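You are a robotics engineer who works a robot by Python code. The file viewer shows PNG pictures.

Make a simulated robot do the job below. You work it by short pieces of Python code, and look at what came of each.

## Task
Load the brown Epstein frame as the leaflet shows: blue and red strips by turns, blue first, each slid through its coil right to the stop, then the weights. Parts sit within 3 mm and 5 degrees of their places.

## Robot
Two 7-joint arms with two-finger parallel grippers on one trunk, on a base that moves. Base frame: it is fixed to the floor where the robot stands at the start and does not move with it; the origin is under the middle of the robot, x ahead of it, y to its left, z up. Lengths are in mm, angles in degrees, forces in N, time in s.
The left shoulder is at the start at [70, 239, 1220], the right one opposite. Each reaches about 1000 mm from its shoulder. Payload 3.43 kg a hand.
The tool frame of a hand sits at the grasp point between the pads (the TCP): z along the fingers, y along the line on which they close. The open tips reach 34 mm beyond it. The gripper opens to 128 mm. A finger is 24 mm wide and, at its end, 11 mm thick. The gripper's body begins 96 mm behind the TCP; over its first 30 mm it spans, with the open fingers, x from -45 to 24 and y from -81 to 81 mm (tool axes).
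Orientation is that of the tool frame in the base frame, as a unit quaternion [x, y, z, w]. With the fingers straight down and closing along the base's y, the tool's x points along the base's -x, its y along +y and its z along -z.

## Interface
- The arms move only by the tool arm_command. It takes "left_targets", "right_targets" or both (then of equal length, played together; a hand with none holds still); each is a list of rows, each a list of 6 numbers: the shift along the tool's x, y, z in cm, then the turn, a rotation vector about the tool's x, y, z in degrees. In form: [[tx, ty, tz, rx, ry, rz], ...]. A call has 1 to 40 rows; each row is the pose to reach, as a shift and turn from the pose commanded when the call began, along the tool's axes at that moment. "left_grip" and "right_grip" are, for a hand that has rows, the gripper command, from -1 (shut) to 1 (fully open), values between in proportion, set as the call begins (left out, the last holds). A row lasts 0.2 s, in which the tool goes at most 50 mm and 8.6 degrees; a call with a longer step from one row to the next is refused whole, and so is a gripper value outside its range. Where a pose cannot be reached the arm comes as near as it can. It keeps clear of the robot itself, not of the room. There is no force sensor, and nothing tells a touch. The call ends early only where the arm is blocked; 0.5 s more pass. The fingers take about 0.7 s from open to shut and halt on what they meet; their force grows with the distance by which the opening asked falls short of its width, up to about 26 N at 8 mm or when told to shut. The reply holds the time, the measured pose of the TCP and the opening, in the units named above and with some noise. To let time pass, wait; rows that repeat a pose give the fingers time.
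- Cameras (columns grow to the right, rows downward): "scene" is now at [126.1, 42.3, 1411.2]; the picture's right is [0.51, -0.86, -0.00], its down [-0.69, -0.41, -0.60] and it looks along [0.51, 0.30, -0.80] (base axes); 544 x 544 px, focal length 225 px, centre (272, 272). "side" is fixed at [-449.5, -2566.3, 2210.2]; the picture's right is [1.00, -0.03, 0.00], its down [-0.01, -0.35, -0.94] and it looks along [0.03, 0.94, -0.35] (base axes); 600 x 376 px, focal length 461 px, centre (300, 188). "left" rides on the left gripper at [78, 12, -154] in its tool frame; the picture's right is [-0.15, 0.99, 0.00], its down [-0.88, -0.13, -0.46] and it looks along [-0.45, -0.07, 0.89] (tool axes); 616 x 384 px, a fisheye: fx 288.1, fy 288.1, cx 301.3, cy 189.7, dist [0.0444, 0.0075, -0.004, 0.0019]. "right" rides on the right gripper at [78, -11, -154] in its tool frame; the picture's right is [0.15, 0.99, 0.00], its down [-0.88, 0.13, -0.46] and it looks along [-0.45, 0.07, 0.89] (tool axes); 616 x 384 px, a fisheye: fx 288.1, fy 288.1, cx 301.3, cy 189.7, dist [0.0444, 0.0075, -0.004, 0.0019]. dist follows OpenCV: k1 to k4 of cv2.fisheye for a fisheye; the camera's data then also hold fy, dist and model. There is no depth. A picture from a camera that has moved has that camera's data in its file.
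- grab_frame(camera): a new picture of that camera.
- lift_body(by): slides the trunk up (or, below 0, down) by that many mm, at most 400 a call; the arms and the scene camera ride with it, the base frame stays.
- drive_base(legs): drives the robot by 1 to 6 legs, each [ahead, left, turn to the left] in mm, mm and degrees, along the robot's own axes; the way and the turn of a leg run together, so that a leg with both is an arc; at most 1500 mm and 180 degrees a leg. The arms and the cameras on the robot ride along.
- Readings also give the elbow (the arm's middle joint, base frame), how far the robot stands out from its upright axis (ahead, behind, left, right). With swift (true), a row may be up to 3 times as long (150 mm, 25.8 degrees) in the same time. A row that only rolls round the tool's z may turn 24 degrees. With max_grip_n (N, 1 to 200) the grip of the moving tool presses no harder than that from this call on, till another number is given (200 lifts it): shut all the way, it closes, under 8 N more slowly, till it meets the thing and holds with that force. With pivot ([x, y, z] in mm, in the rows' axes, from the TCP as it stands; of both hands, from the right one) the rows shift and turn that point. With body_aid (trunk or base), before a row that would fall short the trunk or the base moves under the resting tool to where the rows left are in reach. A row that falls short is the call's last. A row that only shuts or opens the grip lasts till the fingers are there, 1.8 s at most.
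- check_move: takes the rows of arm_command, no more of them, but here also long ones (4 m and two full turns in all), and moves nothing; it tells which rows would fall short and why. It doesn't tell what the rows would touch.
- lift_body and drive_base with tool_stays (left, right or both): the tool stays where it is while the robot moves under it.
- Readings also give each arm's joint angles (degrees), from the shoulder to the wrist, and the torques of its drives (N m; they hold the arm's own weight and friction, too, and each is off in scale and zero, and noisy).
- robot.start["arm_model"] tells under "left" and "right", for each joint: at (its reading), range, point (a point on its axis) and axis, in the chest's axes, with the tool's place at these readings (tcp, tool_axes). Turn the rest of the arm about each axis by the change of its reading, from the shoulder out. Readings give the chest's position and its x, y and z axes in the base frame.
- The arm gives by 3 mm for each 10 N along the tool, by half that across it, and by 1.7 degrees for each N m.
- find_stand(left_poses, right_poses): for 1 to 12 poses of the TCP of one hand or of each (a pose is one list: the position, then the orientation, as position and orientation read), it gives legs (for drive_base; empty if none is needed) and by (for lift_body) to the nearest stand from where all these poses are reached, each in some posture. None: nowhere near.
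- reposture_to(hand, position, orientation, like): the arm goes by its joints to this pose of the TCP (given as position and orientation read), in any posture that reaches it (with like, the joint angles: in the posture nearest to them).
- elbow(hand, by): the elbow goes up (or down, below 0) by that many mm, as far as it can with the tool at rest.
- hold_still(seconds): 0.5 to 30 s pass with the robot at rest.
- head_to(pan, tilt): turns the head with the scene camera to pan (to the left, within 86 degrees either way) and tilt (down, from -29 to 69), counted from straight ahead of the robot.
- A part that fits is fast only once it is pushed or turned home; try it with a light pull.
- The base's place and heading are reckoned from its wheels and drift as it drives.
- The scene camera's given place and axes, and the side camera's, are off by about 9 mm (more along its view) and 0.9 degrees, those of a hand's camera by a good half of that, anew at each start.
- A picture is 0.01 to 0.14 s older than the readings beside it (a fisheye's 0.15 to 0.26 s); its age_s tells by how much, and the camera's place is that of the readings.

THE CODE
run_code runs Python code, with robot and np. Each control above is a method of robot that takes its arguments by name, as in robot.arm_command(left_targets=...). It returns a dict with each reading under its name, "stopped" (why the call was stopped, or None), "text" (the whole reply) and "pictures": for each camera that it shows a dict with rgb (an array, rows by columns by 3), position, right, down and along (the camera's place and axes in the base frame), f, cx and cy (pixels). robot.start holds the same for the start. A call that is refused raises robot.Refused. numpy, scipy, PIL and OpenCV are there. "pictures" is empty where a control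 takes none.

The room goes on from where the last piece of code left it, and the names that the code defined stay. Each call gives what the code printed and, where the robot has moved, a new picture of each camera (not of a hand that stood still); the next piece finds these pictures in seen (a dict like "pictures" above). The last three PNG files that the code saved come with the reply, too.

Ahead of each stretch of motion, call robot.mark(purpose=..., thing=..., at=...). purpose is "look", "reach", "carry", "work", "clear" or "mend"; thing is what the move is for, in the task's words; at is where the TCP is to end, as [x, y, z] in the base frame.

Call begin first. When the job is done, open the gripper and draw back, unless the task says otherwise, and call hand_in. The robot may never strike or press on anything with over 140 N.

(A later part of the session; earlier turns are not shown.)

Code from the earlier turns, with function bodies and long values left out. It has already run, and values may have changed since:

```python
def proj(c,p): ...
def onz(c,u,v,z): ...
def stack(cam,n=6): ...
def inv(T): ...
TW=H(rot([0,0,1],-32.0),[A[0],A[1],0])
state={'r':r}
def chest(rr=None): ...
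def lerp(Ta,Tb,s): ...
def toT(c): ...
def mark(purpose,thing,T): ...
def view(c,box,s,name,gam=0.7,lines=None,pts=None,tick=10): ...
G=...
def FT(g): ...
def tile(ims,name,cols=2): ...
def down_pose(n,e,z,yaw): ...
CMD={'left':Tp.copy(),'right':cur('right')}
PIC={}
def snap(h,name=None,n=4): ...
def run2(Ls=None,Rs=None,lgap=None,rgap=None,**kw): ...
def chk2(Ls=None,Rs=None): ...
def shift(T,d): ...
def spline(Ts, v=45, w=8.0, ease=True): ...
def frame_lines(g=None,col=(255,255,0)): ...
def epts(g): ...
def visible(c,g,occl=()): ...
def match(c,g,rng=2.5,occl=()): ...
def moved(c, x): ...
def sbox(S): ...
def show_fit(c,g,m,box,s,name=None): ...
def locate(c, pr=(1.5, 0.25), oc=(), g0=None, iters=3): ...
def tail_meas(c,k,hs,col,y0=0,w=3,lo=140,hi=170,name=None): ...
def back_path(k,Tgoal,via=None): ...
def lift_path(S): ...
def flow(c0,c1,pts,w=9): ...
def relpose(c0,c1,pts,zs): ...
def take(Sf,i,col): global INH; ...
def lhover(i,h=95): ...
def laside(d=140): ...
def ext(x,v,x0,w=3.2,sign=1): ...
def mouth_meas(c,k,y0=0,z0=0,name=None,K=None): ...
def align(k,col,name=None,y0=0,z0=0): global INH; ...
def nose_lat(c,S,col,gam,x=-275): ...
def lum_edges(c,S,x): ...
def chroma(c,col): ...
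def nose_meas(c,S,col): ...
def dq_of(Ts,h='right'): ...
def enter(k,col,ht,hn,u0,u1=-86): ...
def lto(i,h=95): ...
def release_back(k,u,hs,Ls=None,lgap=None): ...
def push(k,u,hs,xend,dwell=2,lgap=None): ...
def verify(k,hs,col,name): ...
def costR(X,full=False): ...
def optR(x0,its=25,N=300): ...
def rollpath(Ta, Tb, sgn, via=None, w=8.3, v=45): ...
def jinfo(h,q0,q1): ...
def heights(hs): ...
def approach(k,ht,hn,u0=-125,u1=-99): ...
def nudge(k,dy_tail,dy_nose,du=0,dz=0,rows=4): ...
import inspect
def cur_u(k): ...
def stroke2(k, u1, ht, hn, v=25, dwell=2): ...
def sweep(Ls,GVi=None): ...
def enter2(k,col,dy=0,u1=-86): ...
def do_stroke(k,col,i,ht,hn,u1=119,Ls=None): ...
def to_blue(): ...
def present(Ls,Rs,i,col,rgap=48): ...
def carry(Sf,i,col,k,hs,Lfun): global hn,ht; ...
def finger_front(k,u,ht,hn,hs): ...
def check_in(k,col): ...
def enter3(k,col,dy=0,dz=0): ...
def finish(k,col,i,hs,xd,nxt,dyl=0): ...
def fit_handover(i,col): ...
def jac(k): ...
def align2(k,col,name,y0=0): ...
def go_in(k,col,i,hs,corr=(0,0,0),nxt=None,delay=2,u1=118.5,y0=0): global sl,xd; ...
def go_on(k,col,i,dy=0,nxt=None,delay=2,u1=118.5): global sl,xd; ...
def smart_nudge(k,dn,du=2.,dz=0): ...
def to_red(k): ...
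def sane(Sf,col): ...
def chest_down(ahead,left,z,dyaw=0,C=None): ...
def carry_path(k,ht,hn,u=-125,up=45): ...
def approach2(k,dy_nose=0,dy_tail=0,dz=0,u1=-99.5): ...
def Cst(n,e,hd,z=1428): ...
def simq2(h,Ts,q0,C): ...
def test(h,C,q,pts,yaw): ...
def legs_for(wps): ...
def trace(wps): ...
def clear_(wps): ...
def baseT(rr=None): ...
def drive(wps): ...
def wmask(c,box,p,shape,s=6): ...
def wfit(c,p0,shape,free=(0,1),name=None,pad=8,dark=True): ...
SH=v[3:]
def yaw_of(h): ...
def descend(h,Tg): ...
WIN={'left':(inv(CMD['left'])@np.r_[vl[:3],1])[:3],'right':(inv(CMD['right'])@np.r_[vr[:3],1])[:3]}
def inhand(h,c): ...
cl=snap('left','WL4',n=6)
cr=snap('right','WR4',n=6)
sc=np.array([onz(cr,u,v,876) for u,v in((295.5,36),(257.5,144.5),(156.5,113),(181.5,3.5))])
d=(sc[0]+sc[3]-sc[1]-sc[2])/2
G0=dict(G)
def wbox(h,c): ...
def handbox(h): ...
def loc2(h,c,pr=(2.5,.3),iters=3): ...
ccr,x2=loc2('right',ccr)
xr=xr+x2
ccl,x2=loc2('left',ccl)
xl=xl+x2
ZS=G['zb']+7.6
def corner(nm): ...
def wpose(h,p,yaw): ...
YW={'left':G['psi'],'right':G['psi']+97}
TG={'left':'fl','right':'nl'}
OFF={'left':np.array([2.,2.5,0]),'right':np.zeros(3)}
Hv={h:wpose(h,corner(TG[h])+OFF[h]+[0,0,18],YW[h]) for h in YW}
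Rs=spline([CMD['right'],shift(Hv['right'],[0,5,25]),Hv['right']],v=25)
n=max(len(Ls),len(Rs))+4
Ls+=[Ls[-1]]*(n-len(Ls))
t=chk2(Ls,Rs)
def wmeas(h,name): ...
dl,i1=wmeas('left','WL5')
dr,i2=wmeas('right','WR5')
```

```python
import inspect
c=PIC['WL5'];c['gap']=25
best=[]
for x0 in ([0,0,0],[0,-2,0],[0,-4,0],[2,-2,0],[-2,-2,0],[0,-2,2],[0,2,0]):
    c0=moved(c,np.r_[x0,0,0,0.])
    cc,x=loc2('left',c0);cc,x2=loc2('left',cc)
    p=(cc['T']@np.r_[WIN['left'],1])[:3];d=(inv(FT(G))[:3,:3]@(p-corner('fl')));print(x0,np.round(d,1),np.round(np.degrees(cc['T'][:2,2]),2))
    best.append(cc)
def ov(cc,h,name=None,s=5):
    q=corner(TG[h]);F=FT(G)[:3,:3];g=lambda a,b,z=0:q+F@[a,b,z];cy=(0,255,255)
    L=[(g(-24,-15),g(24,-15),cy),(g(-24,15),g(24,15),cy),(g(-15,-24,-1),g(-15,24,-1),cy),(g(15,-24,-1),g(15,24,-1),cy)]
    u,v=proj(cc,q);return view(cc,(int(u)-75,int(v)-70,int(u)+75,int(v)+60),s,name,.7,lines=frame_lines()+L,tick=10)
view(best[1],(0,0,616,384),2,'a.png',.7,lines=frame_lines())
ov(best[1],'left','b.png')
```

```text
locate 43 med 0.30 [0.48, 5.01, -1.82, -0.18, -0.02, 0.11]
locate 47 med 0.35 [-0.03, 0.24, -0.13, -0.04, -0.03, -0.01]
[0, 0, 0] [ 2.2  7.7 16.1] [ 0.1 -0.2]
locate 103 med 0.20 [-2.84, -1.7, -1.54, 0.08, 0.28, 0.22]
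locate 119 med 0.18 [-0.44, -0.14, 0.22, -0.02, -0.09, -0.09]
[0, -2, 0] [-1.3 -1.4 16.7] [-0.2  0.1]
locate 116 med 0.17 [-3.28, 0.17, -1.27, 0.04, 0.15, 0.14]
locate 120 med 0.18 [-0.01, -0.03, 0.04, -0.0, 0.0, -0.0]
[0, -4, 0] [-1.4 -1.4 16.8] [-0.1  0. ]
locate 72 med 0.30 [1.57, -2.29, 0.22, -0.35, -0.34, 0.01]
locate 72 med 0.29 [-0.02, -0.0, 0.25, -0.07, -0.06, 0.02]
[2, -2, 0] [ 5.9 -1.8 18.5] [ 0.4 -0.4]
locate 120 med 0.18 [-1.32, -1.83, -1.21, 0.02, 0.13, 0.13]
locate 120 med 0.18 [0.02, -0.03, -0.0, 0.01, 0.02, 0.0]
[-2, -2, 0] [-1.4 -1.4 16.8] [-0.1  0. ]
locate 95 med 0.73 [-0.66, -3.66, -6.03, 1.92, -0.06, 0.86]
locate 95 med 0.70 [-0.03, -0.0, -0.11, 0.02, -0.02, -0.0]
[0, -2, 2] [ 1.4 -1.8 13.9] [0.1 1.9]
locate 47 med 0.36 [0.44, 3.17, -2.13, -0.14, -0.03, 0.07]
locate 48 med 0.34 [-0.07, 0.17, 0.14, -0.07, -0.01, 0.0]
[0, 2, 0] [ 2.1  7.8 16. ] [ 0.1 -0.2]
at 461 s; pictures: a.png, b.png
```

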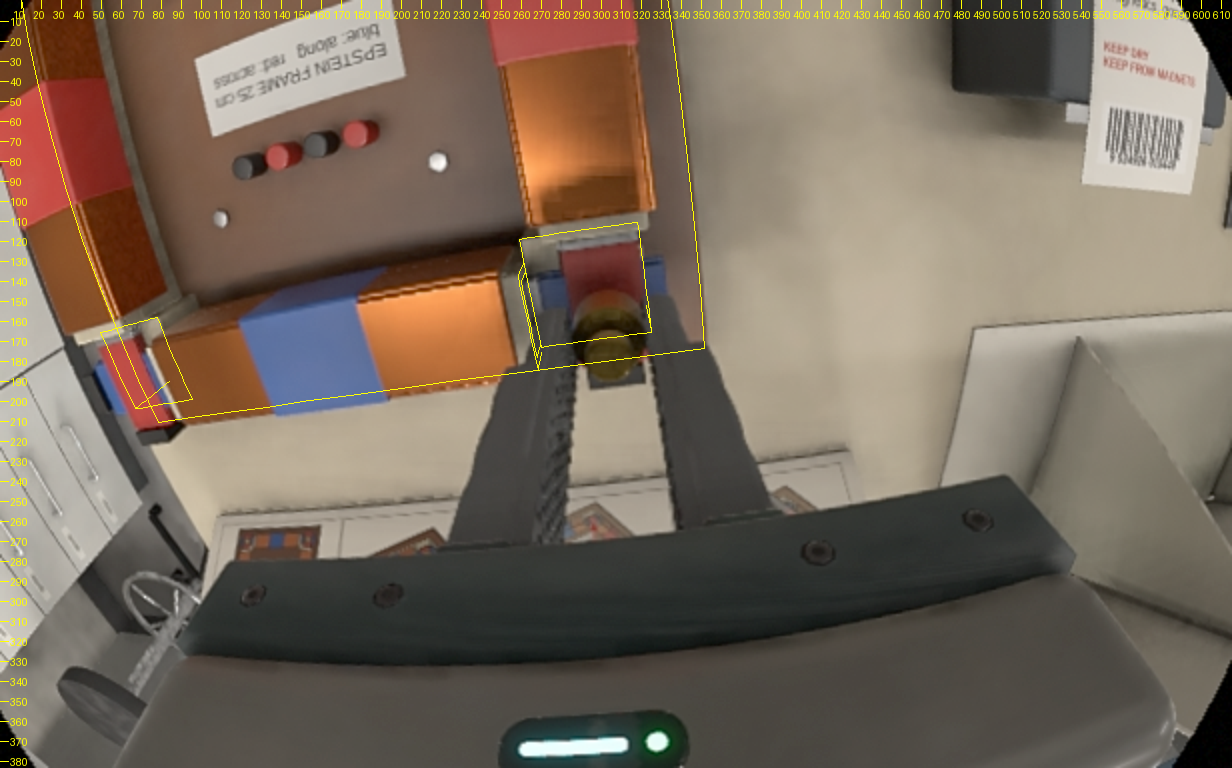

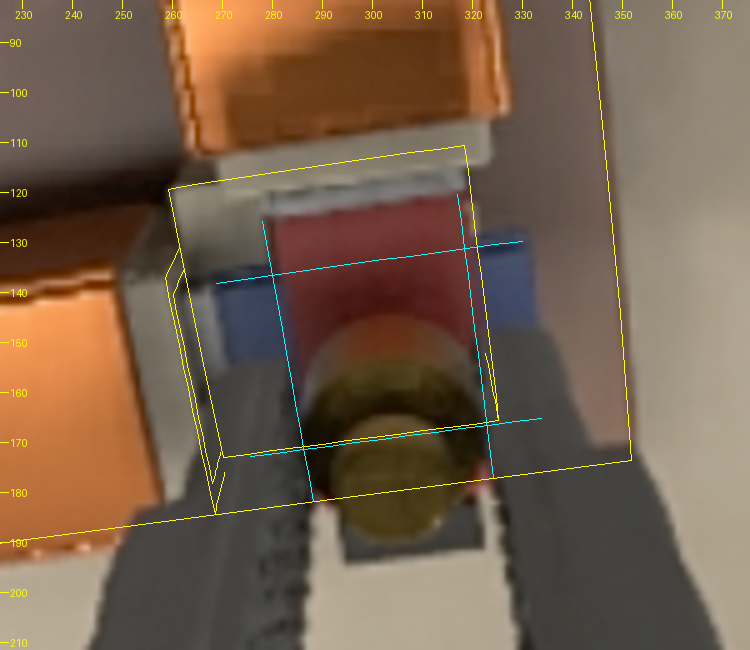

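```python
def locbest(h,c,starts=((0,0,0),(0,-2.5,0),(0,2.5,0),(-2.5,0,0),(2.5,0,0),(-2,-2,0),(2,2,0),(-2,2,0),(2,-2,0))):
    import io,contextlib,re
    out=[]
    for x0 in starts:
        buf=io.StringIO()
        with contextlib.redirect_stdout(buf):
            cc,x=loc2(h,moved(c,np.r_[x0,0,0,0.]));cc,x2=loc2(h,cc)
        m=re.findall(r'locate (\d+) med ([\d.]+)',buf.getvalue())[-1];n_,md=int(m[0]),float(m[1])
        out.append((n_/(md+.25),n_,md,cc))
    out.sort(key=lambda t:-t[0]);print(h,'fits',[(o[1],o[2]) for o in out]);return out[0][3]
def wmeas2(h,name,gap=25):
    c=snap(h,name,n=6);c['gap']=gap;cc=locbest(h,c)
    p=(cc['T']@np.r_[WIN[h],1])[:3];q=corner(TG[h]);print(h,'weight bottom from its place',np.round(p-q,1),'tilt',np.round(np.degrees(cc['T'][:2,2]),2).tolist())
    PIC[name+'c']=cc;return p-q,ov(cc,h)
dl=(best[4]['T']@np.r_[WIN['left'],1])[:3]-corner('fl')
dr=(PIC['WR5c']['T']@np.r_[WIN['right'],1])[:3]-corner('nl')
print(dl,dr)
TL=CMD['left'].copy();TL[:3,3]-=dl+[0,0,.2]
TR=CMD['right'].copy();TR[:3,3]-=dr+[0,0,.2]
Ls=descend('left',TL);Rs=descend('right',TR)
Ls+=[Ls[-1]]*2;Rs+=[Rs[-1]]*2
print(chk2(Ls,Rs))
mark('carry','weights onto the two left corners',TL)
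run2(Ls,Rs)
a,i1=wmeas2('left','WL6');b,i2=wmeas2('right','WR6');tile([i1,i2],'a.png')
```

```text
[-1.4 -1.3 16.8] [ 0.   0.7 19. ]
every row is in reach
left t=462.1 stopped None at [-266.1  829.   956.4] err [ 0.  -3.6  0.7] [0.2, -0.25, 0.16] read-cam [-1.7 -0.1  0.8] gap 25.0 q [73, 2, -100, 60, 80, -73, 59]
right t=462.1 stopped None at [-19.1 817.9 956.2] err [ 1.2 -0.7  2.7] [0.2, -0.05, 0.04] read-cam [ 0.5 -0.3  1.4] gap 24.8 q [40, 20, -72, 116, -134, 107, 167]
left fits [(118, 0.15), (118, 0.15), (118, 0.15), (118, 0.15), (118, 0.15), (118, 0.15), (119, 0.16), (72, 0.32), (70, 0.43)]
left weight bottom from its place [2.1 0.3 2.3] tilt [-0.07, 0.21]
right fits [(58, 0.22), (57, 0.22), (58, 0.23), (58, 0.23), (57, 0.23), (57, 0.23), (57, 0.24), (57, 0.24), (48, 0.3)]
right weight bottom from its place [-0.  -0.8  2.1] tilt [1.59, -0.21]
at 462 s; pictures: scene, right, left, side, a.png
```

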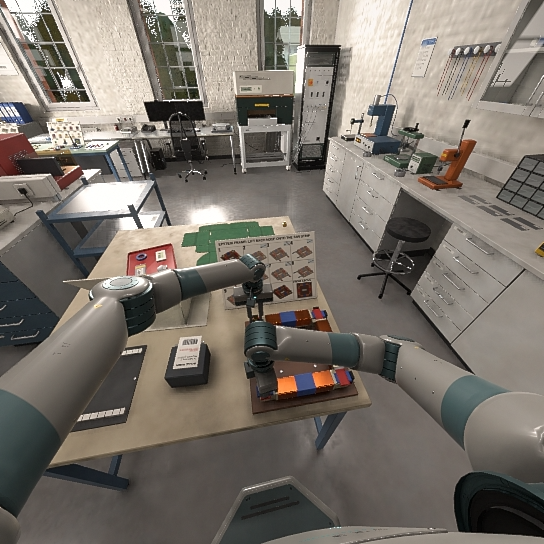

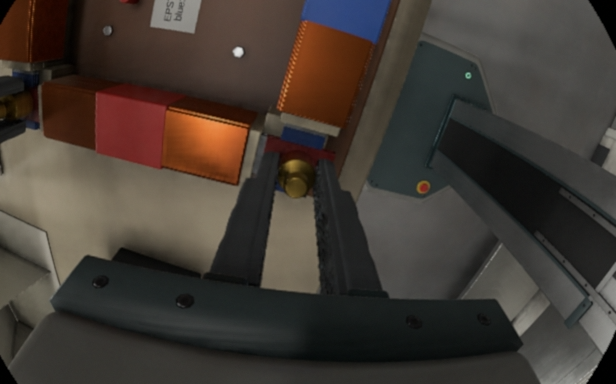

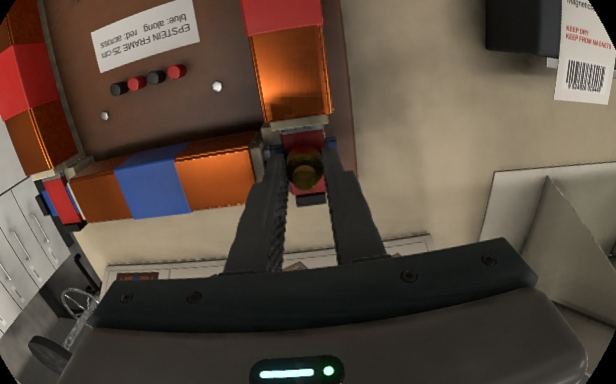

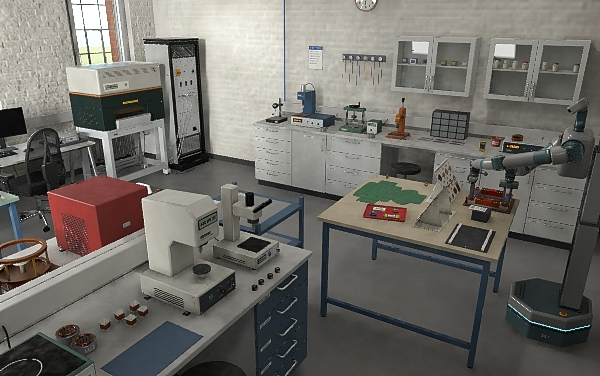

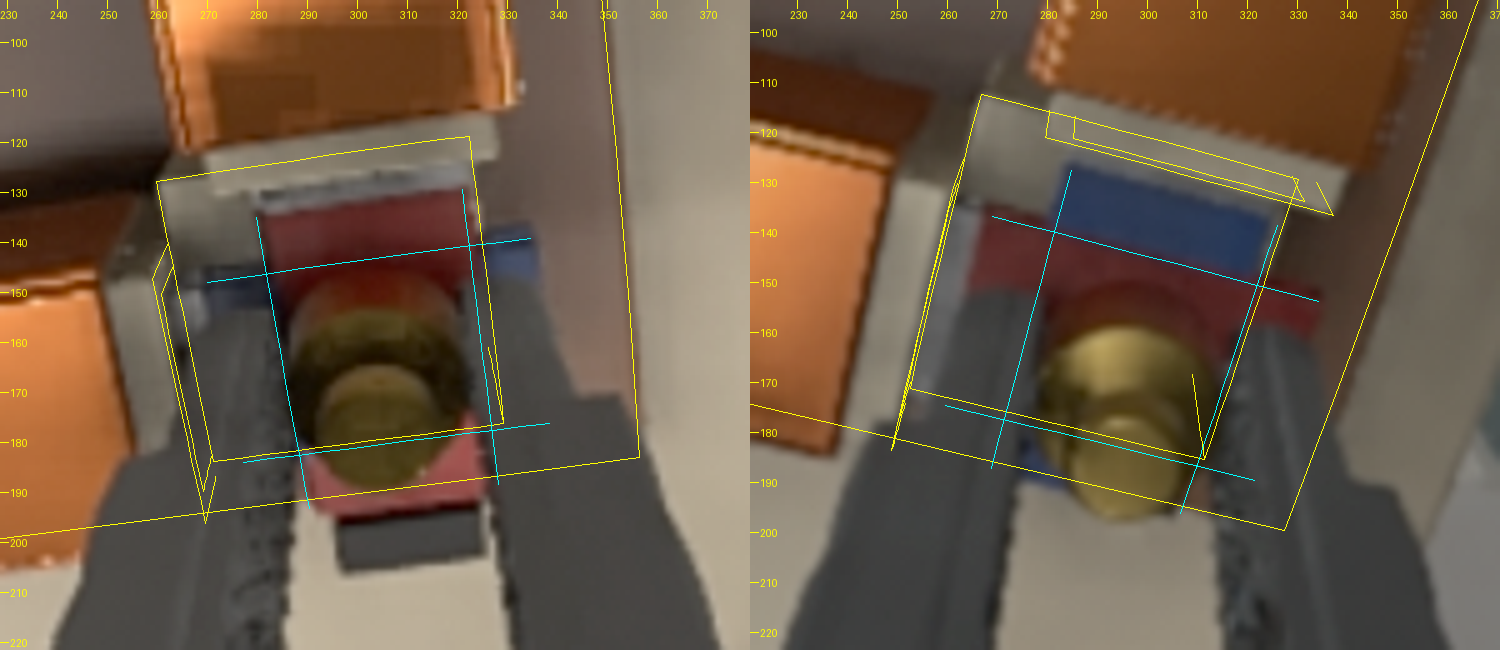

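```python
for h,a,b in(('left','WL5','WL6'),('right','WR5','WR6')):
    for k in(a,b):
        c=PIC[k];cc=PIC[k+'c'] if k!='WL5' else best[4]
        print(k,'cmd',np.round(c['T'][:3,3],1),'read',np.round(c['Tread'][:3,3],1),'cam',np.round(c['Tcam'][:3,3],1),'fit',np.round(cc['T'][:3,3],1),'tilt',np.round(np.degrees(cc['T'][:2,2]),2))
o1=inhand('left',PIC['WL6c']);o2=inhand('right',PIC['WR6c']);tile(o1+o2,'a.png',4)
i1=view(PIC['WR6'],(0,60,80,150),8,None,.6);i2=view(PIC['WR5'],(0,60,80,150),8,None,.6);tile([i1,i2],'b.png')
print(state['r']['text'])
```

```text
WL5 cmd [-267.5  831.3  972.7] read [-270.2  827.2  971.4] cam [-270.6  827.5  970.7] fit [-270.8  827.4  971.5] tilt [-0.1  0. ]
WL6 cmd [-266.1  832.6  955.8] read [-267.7  828.9  957.2] cam [-266.1  829.   956.4] fit [-267.3  828.9  957.1] tilt [-0.1  0.2]
WR5 cmd [-20.2 819.3 972.7] read [-20.  818.7 972.7] cam [-20.9 817.5 972. ] fit [-20.3 820.1 973.7] tilt [ 0.1 -0.1]
WR6 cmd [-20.2 818.6 953.6] read [-18.6 817.6 957.6] cam [-19.1 817.9 956.2] fit [-21.4 818.6 956.9] tilt [ 1.6 -0.2]
weight [-268.5, 829.1, 917.1, 12.4, 18.2, 7.6, 26.0, 32.1] rms 0.140
left in hand [-1.2 -0.  40. ] was [-0.6 -0.  40. ]
weight [-20.1, 816.0, 916.9, 12.4, 18.2, 7.6, 26.0, 32.1] rms 0.147
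right in hand [-2.4 -0.1 40. ] was [-0.5 -0.1 40. ]
clock: 462.1
left_position: [1040.2, 686.8, 957.2]
left_orientation: [0.956, -0.294, 0.004, 0.0]
left_finger_gap: 25.0
left_joint angles: [73.2, 2.3, -99.8, 60.4, 80.2, -72.8, 59.2]
left_joint torques: [27.03, 0.72, 13.06, -1.39, -0.26, 0.43, 0.16]
left_elbow: [1054.5, 363.3, 1297.4]
right_position: [1245.5, 545.2, 957.6]
right_orientation: [0.854, 0.52, 0.001, 0.0]
right_finger_gap: 24.8
right_joint angles: [40.5, 19.6, -71.8, 116.3, -133.6, 106.6, 167.1]
right_joint torques: [17.26, -2.09, 6.8, 6.52, -0.31, -0.26, -0.18]
right_elbow: [1478.6, 779.0, 1117.5]
left joints allow a turn about the tool's z of: [230.0, -110.0]
right joints allow a turn about the tool's z of: [10.0, -360.0]
trunk travel left (down, up): [-908.0, 32.0]
robot x, y, heading: [1577.0, 293.8, 147.3]
stands out: [721.0, 299.0, 305.0, 426.0]
chest position: [1575.9, 298.3, 1429.0]
chest axes: [[-0.8433, 0.5375, -0.0037], [-0.5375, -0.8433, 0.0005], [-0.0028, 0.0024, 1.0]]
head pan, tilt: [-10.1, 42.0]
at 462 s; pictures: a.png, b.png
```

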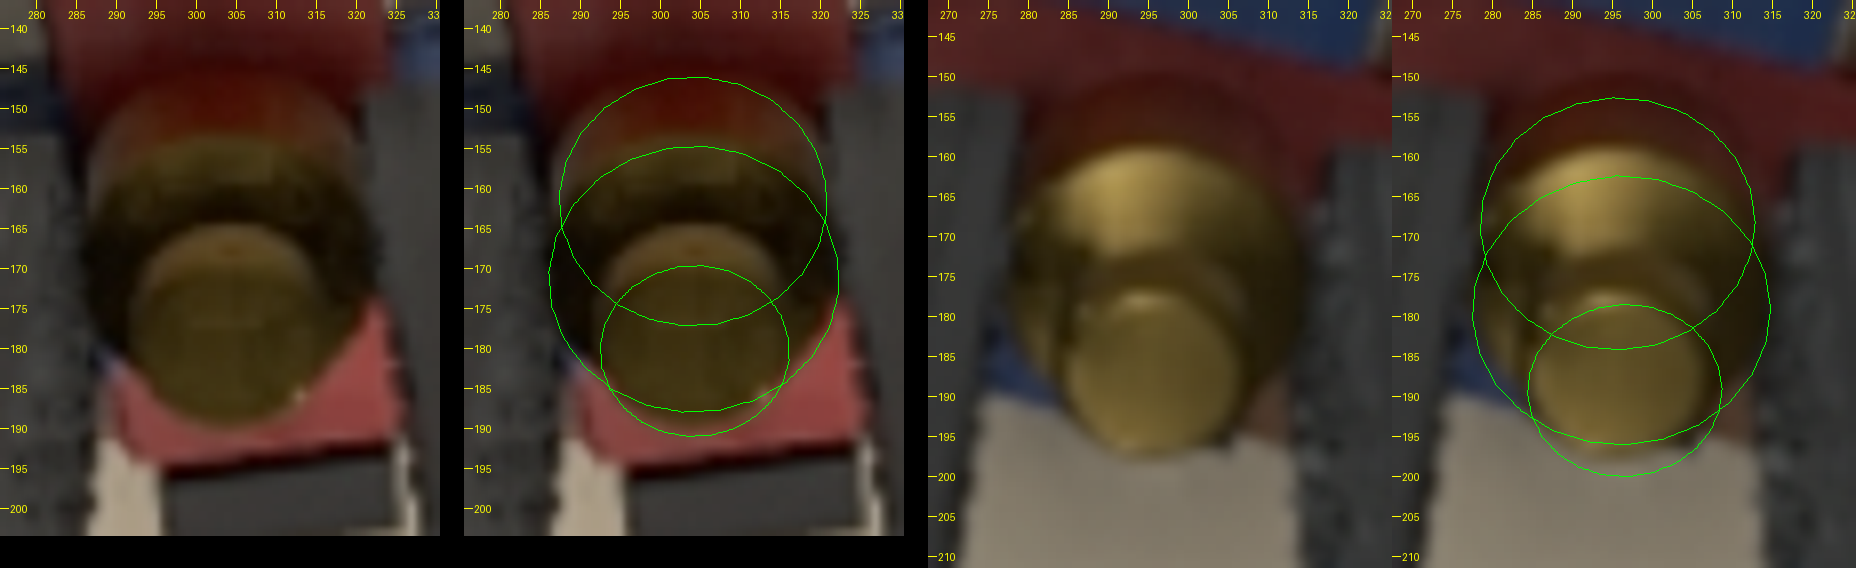

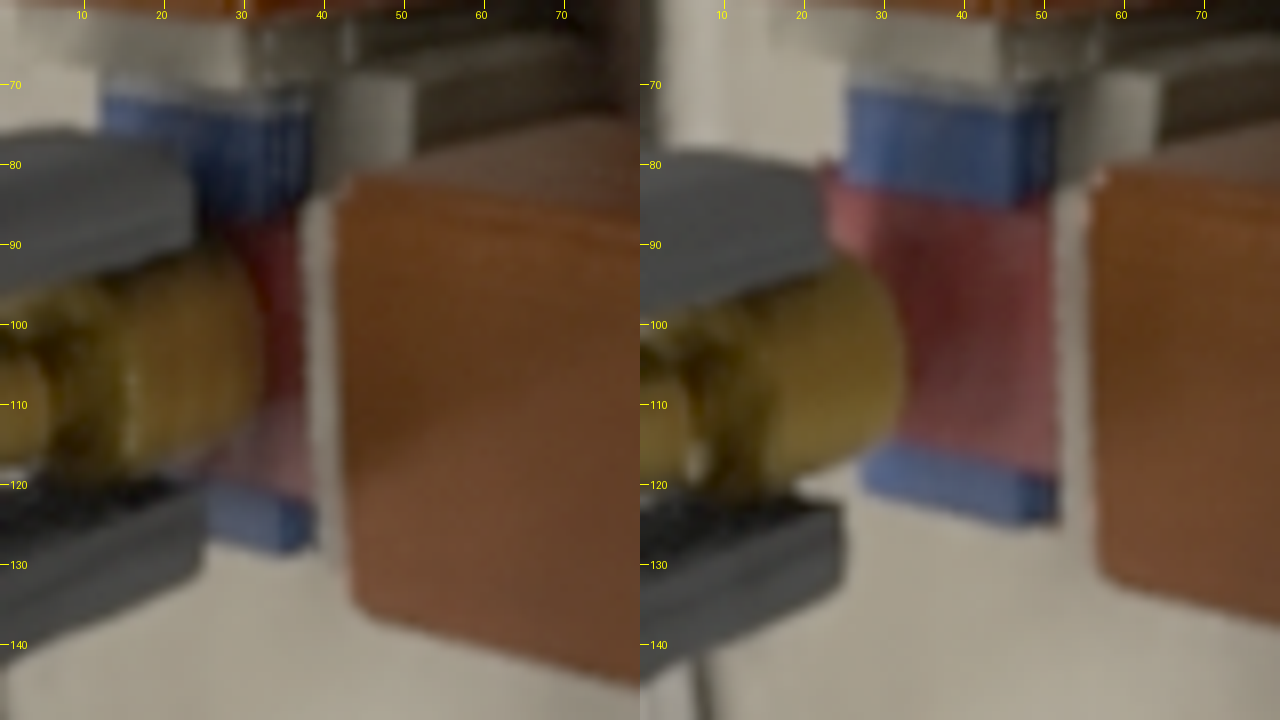

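```python
TL=CMD['left'].copy();TL[:3,3]+=[-1.6,-0.2,2.2]
TR=CMD['right'].copy();TR[:3,3]+=[0,0.3,3.0]
Ls=[lerp(CMD['left'],TL,.7),TL,TL,TL,TL];Rs=[lerp(CMD['right'],TR,.7),TR,TR,TR,TR]
mark('carry','weights centred on the two left corners',TL)
run2(Ls,Rs)
a,i1=wmeas2('left','WL7');b,i2=wmeas2('right','WR7');tile([i1,i2],'a.png')
for k in('WL7','WR7'):
    c=PIC[k];cc=PIC[k+'c'];print(k,'cmd',np.round(c['T'][:3,3],1),'read',np.round(c['Tread'][:3,3],1),'cam',np.round(c['Tcam'][:3,3],1),'fit',np.round(cc['T'][:3,3],1))
```

```text
left t=463.2 stopped None at [-267.1  828.1  957.4] err [ 0.6 -4.2 -0.6] [0.05, -0.24, 0.23] read-cam [-2.9  0.  -0.3] gap 25.0 q [73, 2, -100, 60, 80, -73, 59]
right t=463.2 stopped None at [-20.  819.  956.4] err [ 0.2  0.1 -0.1] [0.25, -0.17, -0.01] read-cam [ 0.8 -1.8  0.7] gap 24.8 q [40, 19, -72, 116, -134, 107, 167]
left fits [(122, 0.16), (119, 0.16), (119, 0.16), (119, 0.16), (119, 0.17), (85, 0.27), (85, 0.3), (53, 0.43), (48, 0.47)]
left weight bottom from its place [ 0.3 -1.   3. ] tilt [-0.09, 0.04]
right fits [(61, 0.22), (50, 0.18), (50, 0.19), (49, 0.19), (49, 0.2), (49, 0.21), (49, 0.21), (49, 0.21), (49, 0.21)]
right weight bottom from its place [-0.  -1.8  2.7] tilt [1.02, -0.05]
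WL7 cmd [-267.7  832.4  958. ] read [-270.   828.2  957.1] cam [-267.1  828.1  957.4] fit [-269.1  827.7  957.7]
WR7 cmd [-20.2 818.9 956.6] read [-19.3 817.2 957.1] cam [-20.  819.  956.4] fit [-21.  817.5 957.4]
at 463 s; pictures: scene, side, a.png
```

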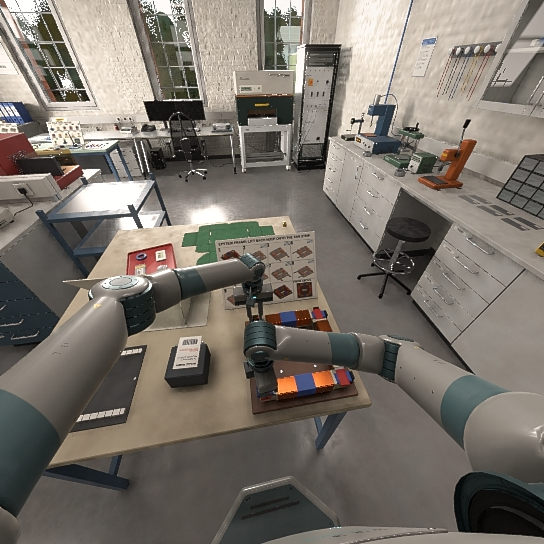

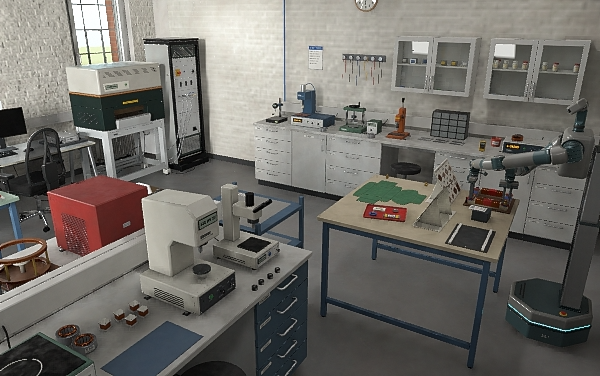

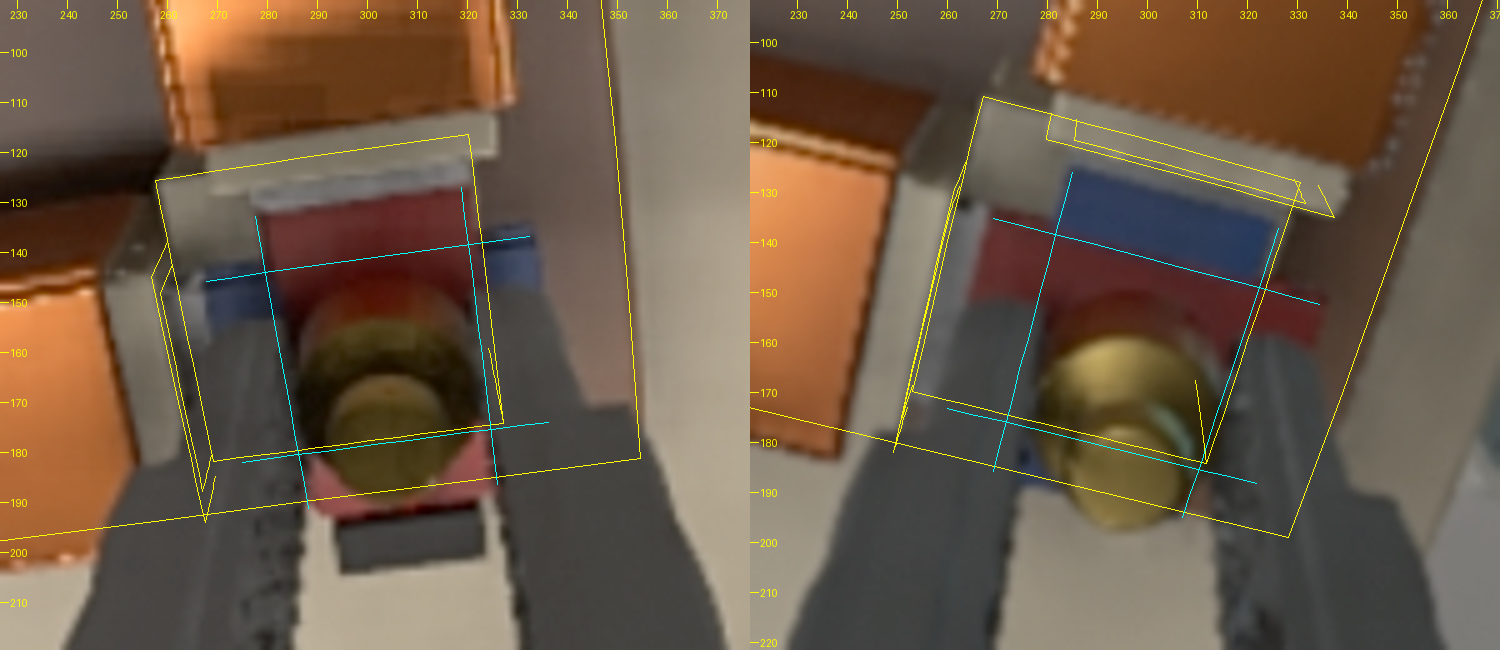

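```python
TL=CMD['left'].copy();TL[:3,3]+=[0,0.7,-0.2]
TR=CMD['right'].copy();TR[:3,3]+=[0,1.5,0.2]
run2([TL]*4,[TR]*4)
a,i1=wmeas2('left','WL8');b,i2=wmeas2('right','WR8');tile([i1,i2],'a.png')
for k in('WL8','WR8'):
    c=PIC[k];cc=PIC[k+'c'];print(k,'cmd',np.round(c['T'][:3,3],1),'read',np.round(c['Tread'][:3,3],1),'cam',np.round(c['Tcam'][:3,3],1),'fit',np.round(cc['T'][:3,3],1))
```

```text
left t=464.1 stopped None at [-267.1  828.7  957. ] err [ 0.6 -4.4 -0.8] [0.05, -0.27, 0.24] read-cam [-2.8 -0.  -0.2] gap 25.0 q [73, 2, -100, 60, 80, -73, 59]
right t=464.1 stopped None at [-19.3 819.1 957.7] err [ 0.9 -1.2  1. ] [0.17, -0.11, -0.06] read-cam [ 0.8  0.6 -0.1] gap 24.8 q [40, 20, -72, 116, -134, 107, 167]
left fits [(117, 0.18), (117, 0.18), (117, 0.18), (117, 0.18), (117, 0.18), (85, 0.27), (84, 0.27), (52, 0.38), (48, 0.44)]
left weight bottom from its place [ 0.6 -0.5  2.6] tilt [-0.13, 0.08]
right fits [(52, 0.14), (52, 0.15), (52, 0.15), (52, 0.16), (52, 0.16), (52, 0.16), (52, 0.16), (52, 0.16), (52, 0.16)]
right weight bottom from its place [ 0.1 -0.   2.1] tilt [0.39, -0.03]
WL8 cmd [-267.7  833.1  957.8] read [-269.9  828.7  956.8] cam [-267.1  828.7  957. ] fit [-268.8  828.2  957.3]
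WR8 cmd [-20.2 820.4 956.8] read [-18.5 819.8 957.6] cam [-19.3 819.1 957.7] fit [-20.4 819.3 956.8]
at 464 s; pictures: scene, side, a.png
```

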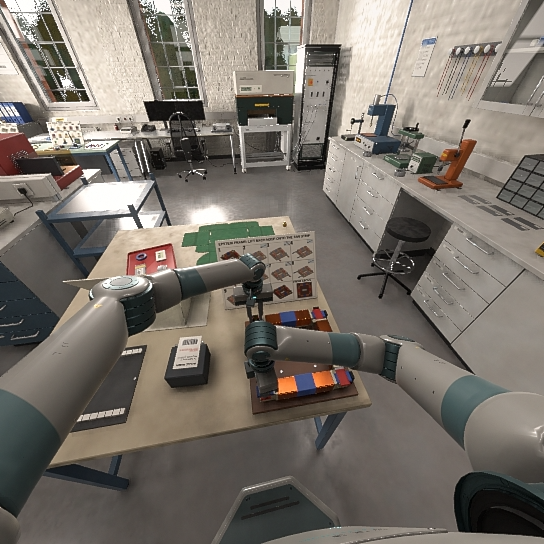

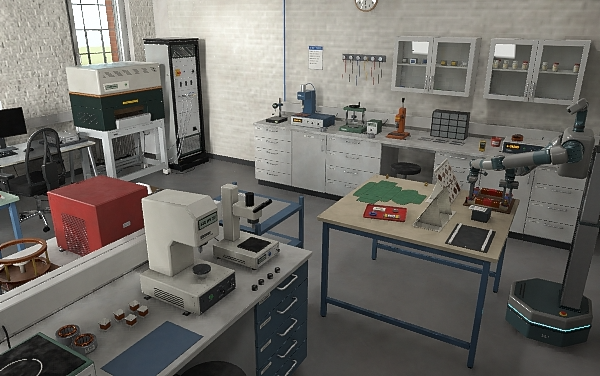

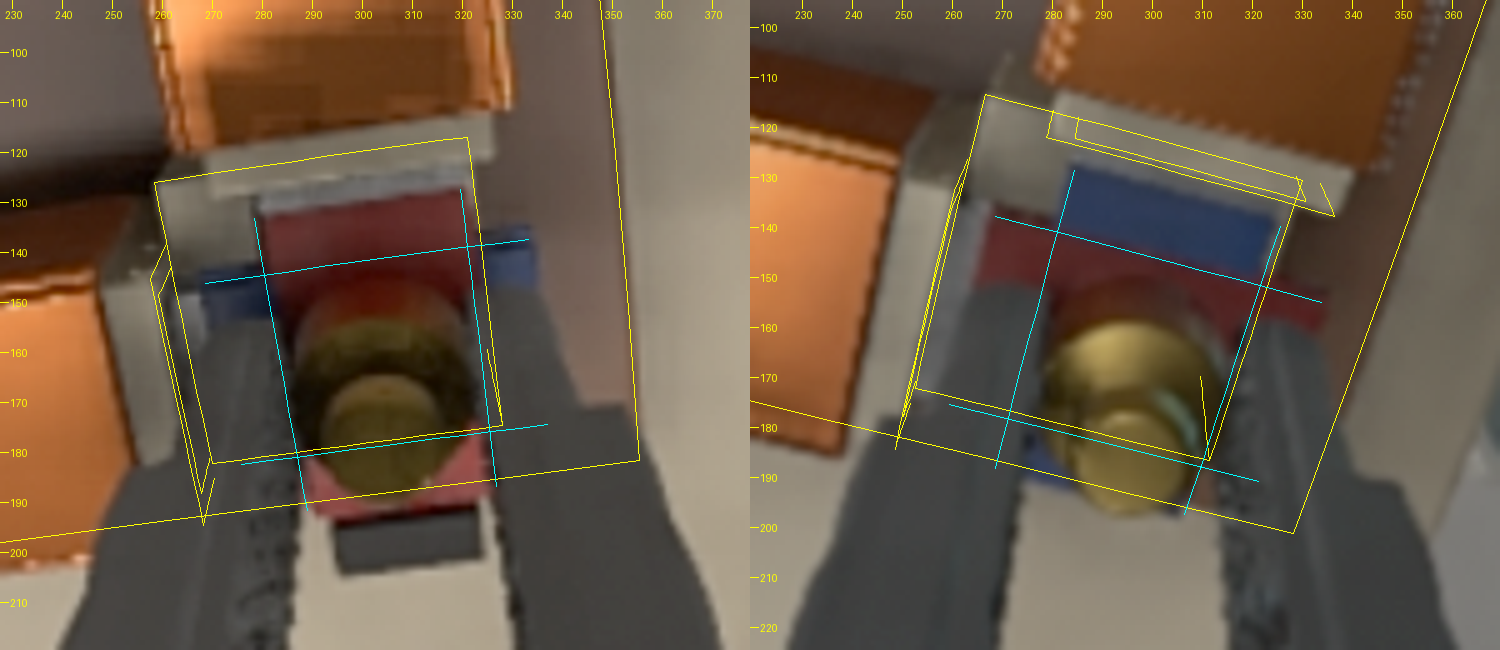

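```python
TL=CMD['left'].copy();TR=CMD['right'].copy()
def up(T,d):T=T.copy();T[2,3]+=d;return T
mark('clear','weights on the two left corners',up(TL,55))
ds=[0,0,0,4,16,34,49,55,55,55]
run2([up(TL,d) for d in ds],[up(TR,d) for d in ds],lgap=32,rgap=32)
ZW=917.0
def wcheck(h,nm,name,gap=32):
    c=snap(h,name,n=6);c['gap']=gap;cc=locbest(h,c);PIC[name+'c']=cc
    q=corner(nm);p=q.copy();p[2]=ZW;v,o=wfit(cc,p,SH);print(nm,'weight off by',np.round(v[:2]-q[:2],1));return o
o1=wcheck('left','fl','WL9');o2=wcheck('right','nl','WR9');tile(o1+o2,'a.png',4)
tile([ov(PIC['WL9c'],'left'),ov(PIC['WR9c'],'right')],'b.png')
```

```text
left t=466.5 stopped None at [-268.8  828.7 1012.3] err [-1.1 -4.3 -0.5] [0.12, -0.28, 0.11] read-cam [-0.6  0.3 -0.5] gap 32.0 q [78, 4, -98, 66, 82, -77, 62]
right t=466.5 stopped None at [ -21.7  817.7 1011.7] err [-1.4 -2.7 -0. ] [0.09, -0.17, -0.05] read-cam [2.  0.2 1.4] gap 31.9 q [44, 18, -69, 121, -127, 113, 171]
left fits [(116, 0.15), (116, 0.15), (116, 0.15), (116, 0.15), (116, 0.15), (85, 0.22), (87, 0.27), (61, 0.44), (61, 0.44)]
weight [-271.1, 827.8, 917.0, 12.4, 18.2, 7.6, 26.0, 32.1] rms 0.114
fl weight off by [-0.9 -1. ]
right fits [(50, 0.15), (48, 0.14), (48, 0.14), (46, 0.13), (46, 0.13), (45, 0.13), (45, 0.13), (44, 0.15), (44, 0.15)]
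weight [-20.1, 815.5, 917.0, 12.4, 18.2, 7.6, 26.0, 32.1] rms 0.137
nl weight off by [ 0.3 -3.2]
at 467 s; pictures: scene, right, left, side, a.png, b.png
```

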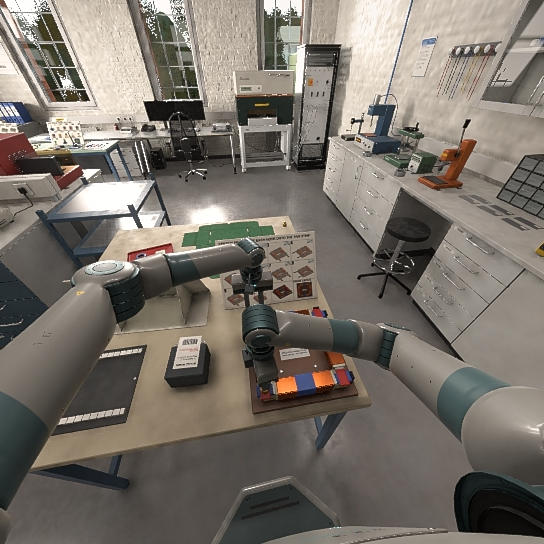

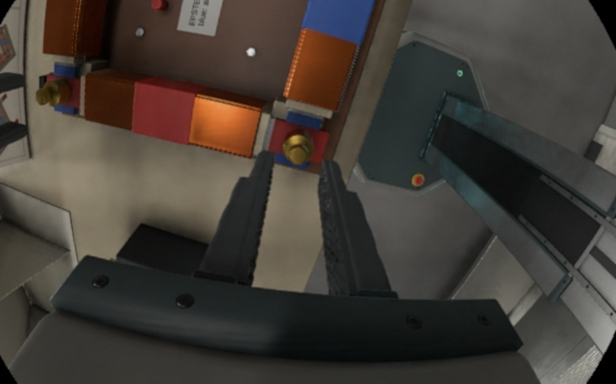

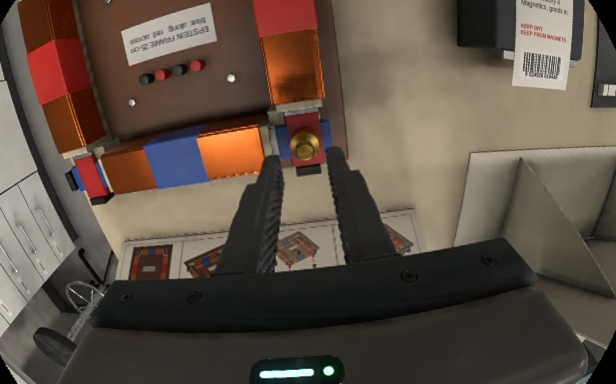

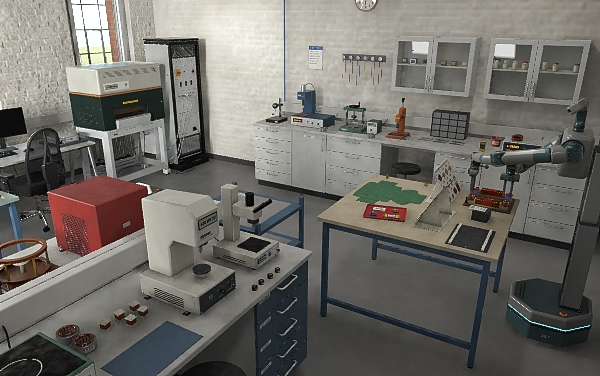

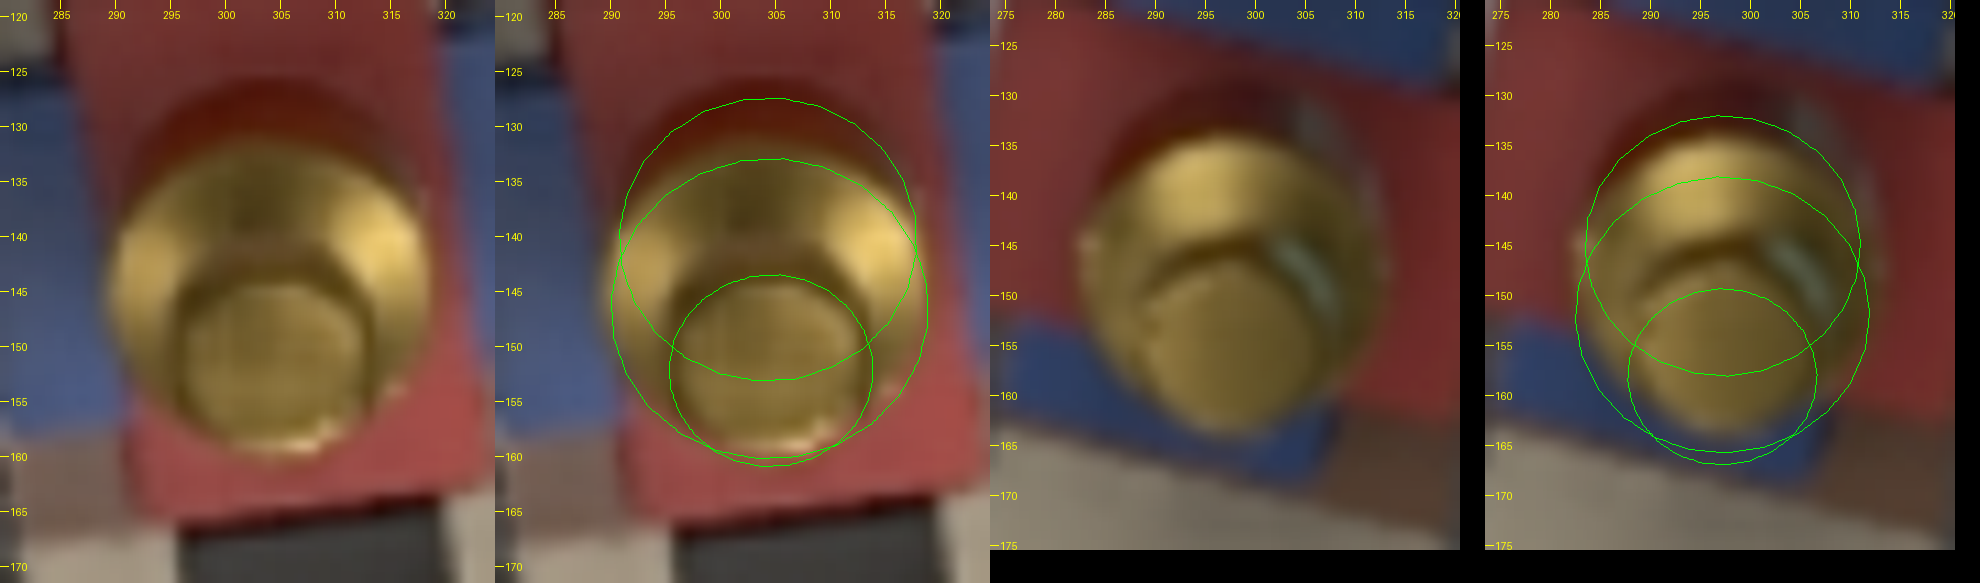

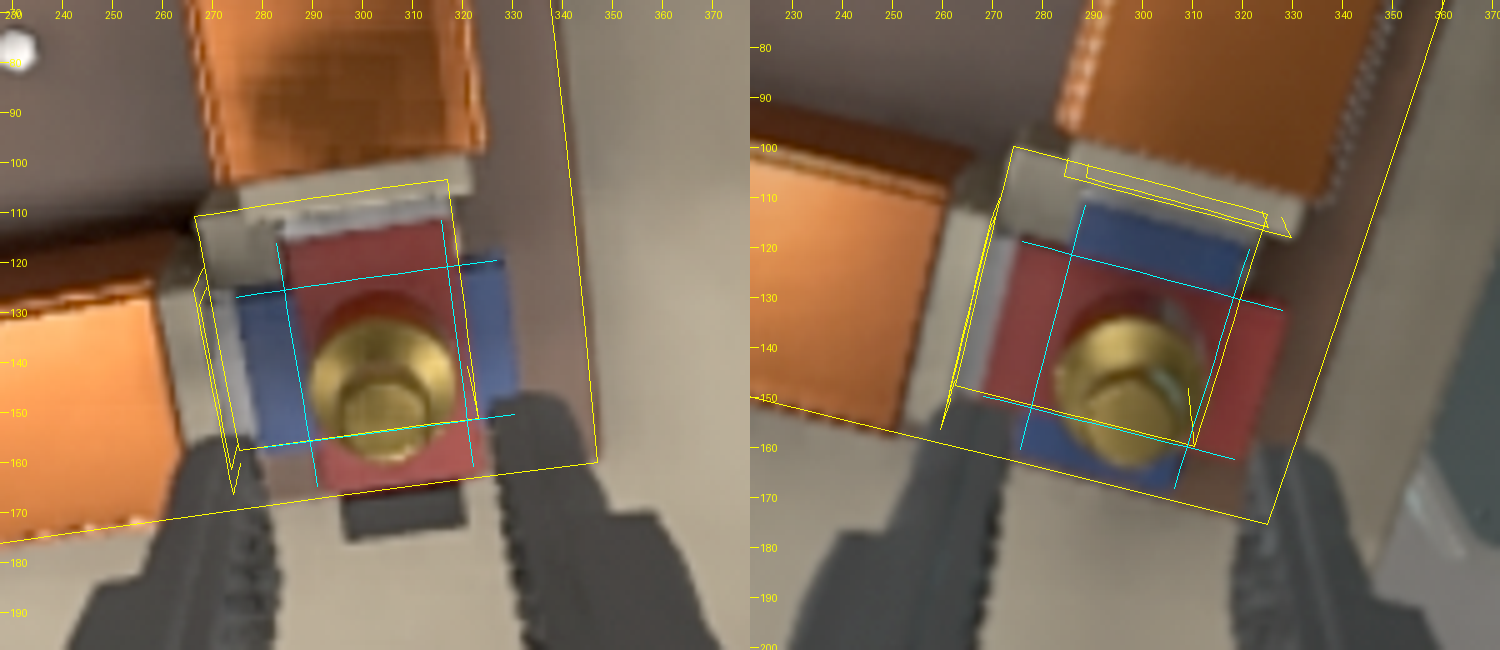

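```python
SHT=np.array([12.4,0.4,7.6,SH[3]-18,SH[4]-18]);print(SH,SHT)
def wtop(cc,nm,zw=None):
    q=corner(nm);p=q.copy();p[2]=(zw or ZW)+18
    v,o=wfit(cc,p,SHT,dark=False);print(nm,'weight off by',np.round(v[:2]-q[:2],1));return o
o1=wtop(PIC['WL9c'],'fl');o2=wtop(PIC['WR9c'],'nl');tile(o1+o2,'a.png',4)
print(G0['cn'],G0['ce'],G0['psi'],TW)
print(chest())
```

```text
[12.4 18.2  7.6 26.  32.1] [12.4  0.4  7.6  8.  14.1]
weight [-268.8, 827.4, 935.0, 12.4, 0.4, 7.6, 8.0, 14.1] rms 0.183
fl weight off by [ 1.3 -1.5]
weight [-20.7, 819.6, 935.0, 12.4, 0.4, 7.6, 8.0, 14.1] rms 0.142
nl weight off by [-0.3  0.8]
-170.0 944.6 -1.0 [[   0.8    0.5    0.   828. ]
 [  -0.5    0.8    0.  -158. ]
 [   0.     0.     1.     0. ]
 [   0.     0.     0.     1. ]]
[[  -1.    -0.    -0.   393.1]
 [   0.    -1.     0.   783.4]
 [  -0.     0.     1.  1427.2]
 [   0.     0.     0.     1. ]]
at 467 s; pictures: a.png
```

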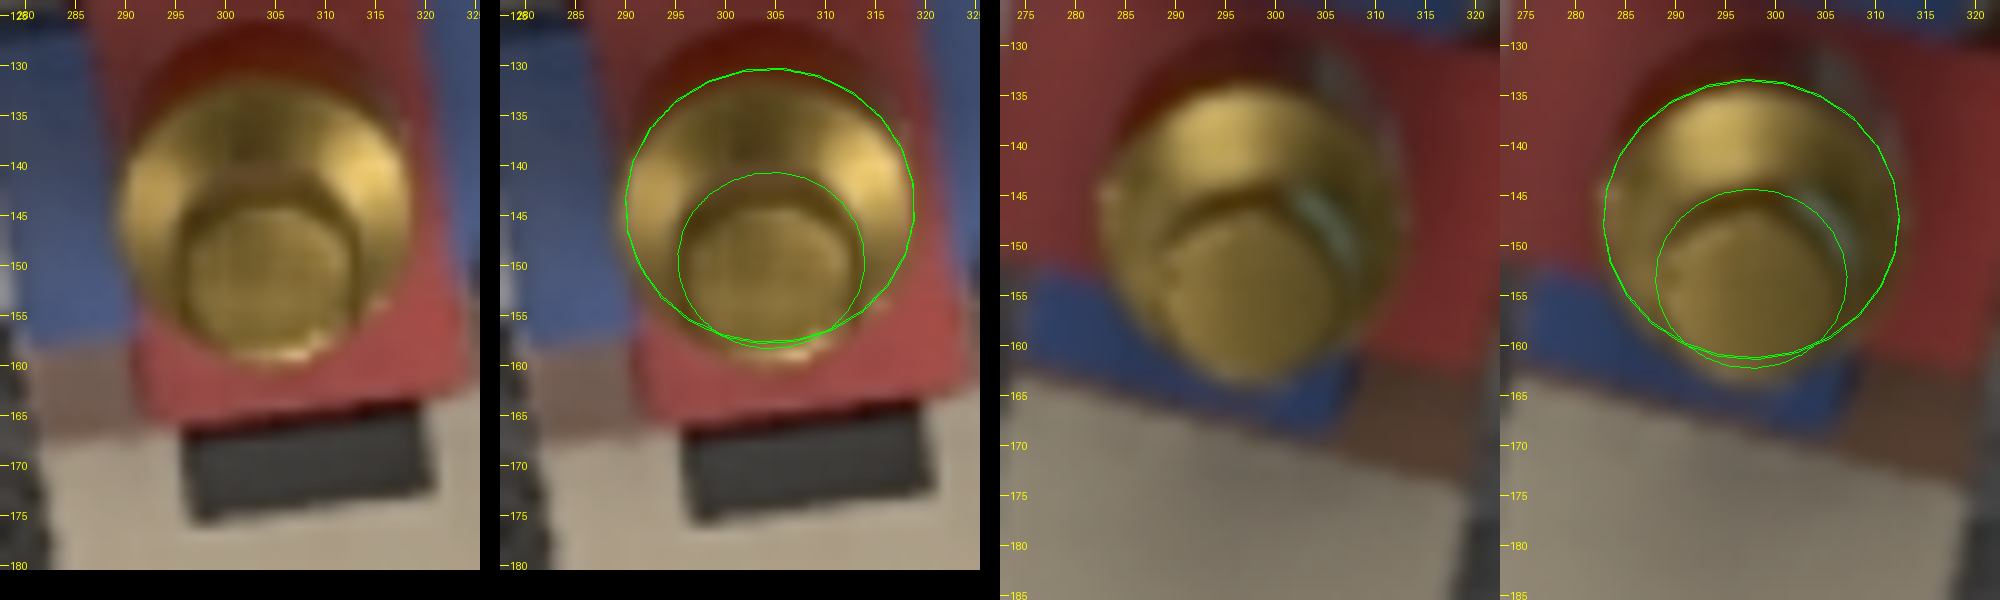

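```python
def rereg(g):
    # move the table frame so that the Epstein frame is at its first place again
    global TW,G
    D=FT(g)@inv(FT(G0));TW=TW@D
    for h in CMD:CMD[h]=inv(D)@CMD[h]
    G=dict(g);G.update(cn=G0['cn'],ce=G0['ce'],psi=G0['psi'])
rereg(G)
def ANG():return np.degrees(np.arctan2(TW[1,0],TW[0,0]))
def tb(n,e,hd):
    p=TW@[n,e,0,1];return [p[0],p[1],hd+ANG()]
def trace(wps):
    cur_=np.array(state['r']['robot x, y, heading'],float);out=[]
    for lg in legs_for(wps):
        for j in range(20):
            a=np.radians(cur_[2]+lg[2]/40);cur_=cur_+[(np.cos(a)*lg[0]-np.sin(a)*lg[1])/20,(np.sin(a)*lg[0]+np.cos(a)*lg[1])/20,lg[2]/20]
            p=(inv(TW)@[cur_[0],cur_[1],0,1])[:2];out.append([*p,cur_[2]-ANG()])
    return np.array(out)
B=baseT();print(ANG(),B[:2,3],np.degrees(np.arctan2(B[1,0],B[0,0])),CMD['left'][:3,3],CMD['right'][:3,3])
sc=toT(stack('scene',6));PIC['scF']=sc
for nm,u,v,z in[('W4',286,223,863.5),('table far right',291,215,863.5),('table near right',372,404,863.5),('stool',360,276,0),('stool',378,298,0),('stool',414,293,0),('stool',376,258,0),('cab',415,296,0),('cab',478,362,0),('cab',323,203,0)]:
    print(nm,onz(sc,u,v,z).round())
view(sc,(190,170,480,420),4,'a.png',.8)
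```

```text
-33.3 [369.7 788.2] -179.39999999999998 [-294.8  826.1 1012.8] [ -47.2  819.  1011.8]
W4 [-1086.  1117.   864.]
table far right [-1189.  1175.   864.]
table near right [  35. 1152.  864.]
stool [-1342.  2011.     0.]
stool [-1024.  2043.    -0.]
stool [-1027.  2425.     0.]
stool [-1598.  2331.     0.]
cab [-990. 2410.    0.]
cab [-312. 2463.    0.]
cab [-3077.  2194.     0.]
at 467 s; pictures: a.png
```

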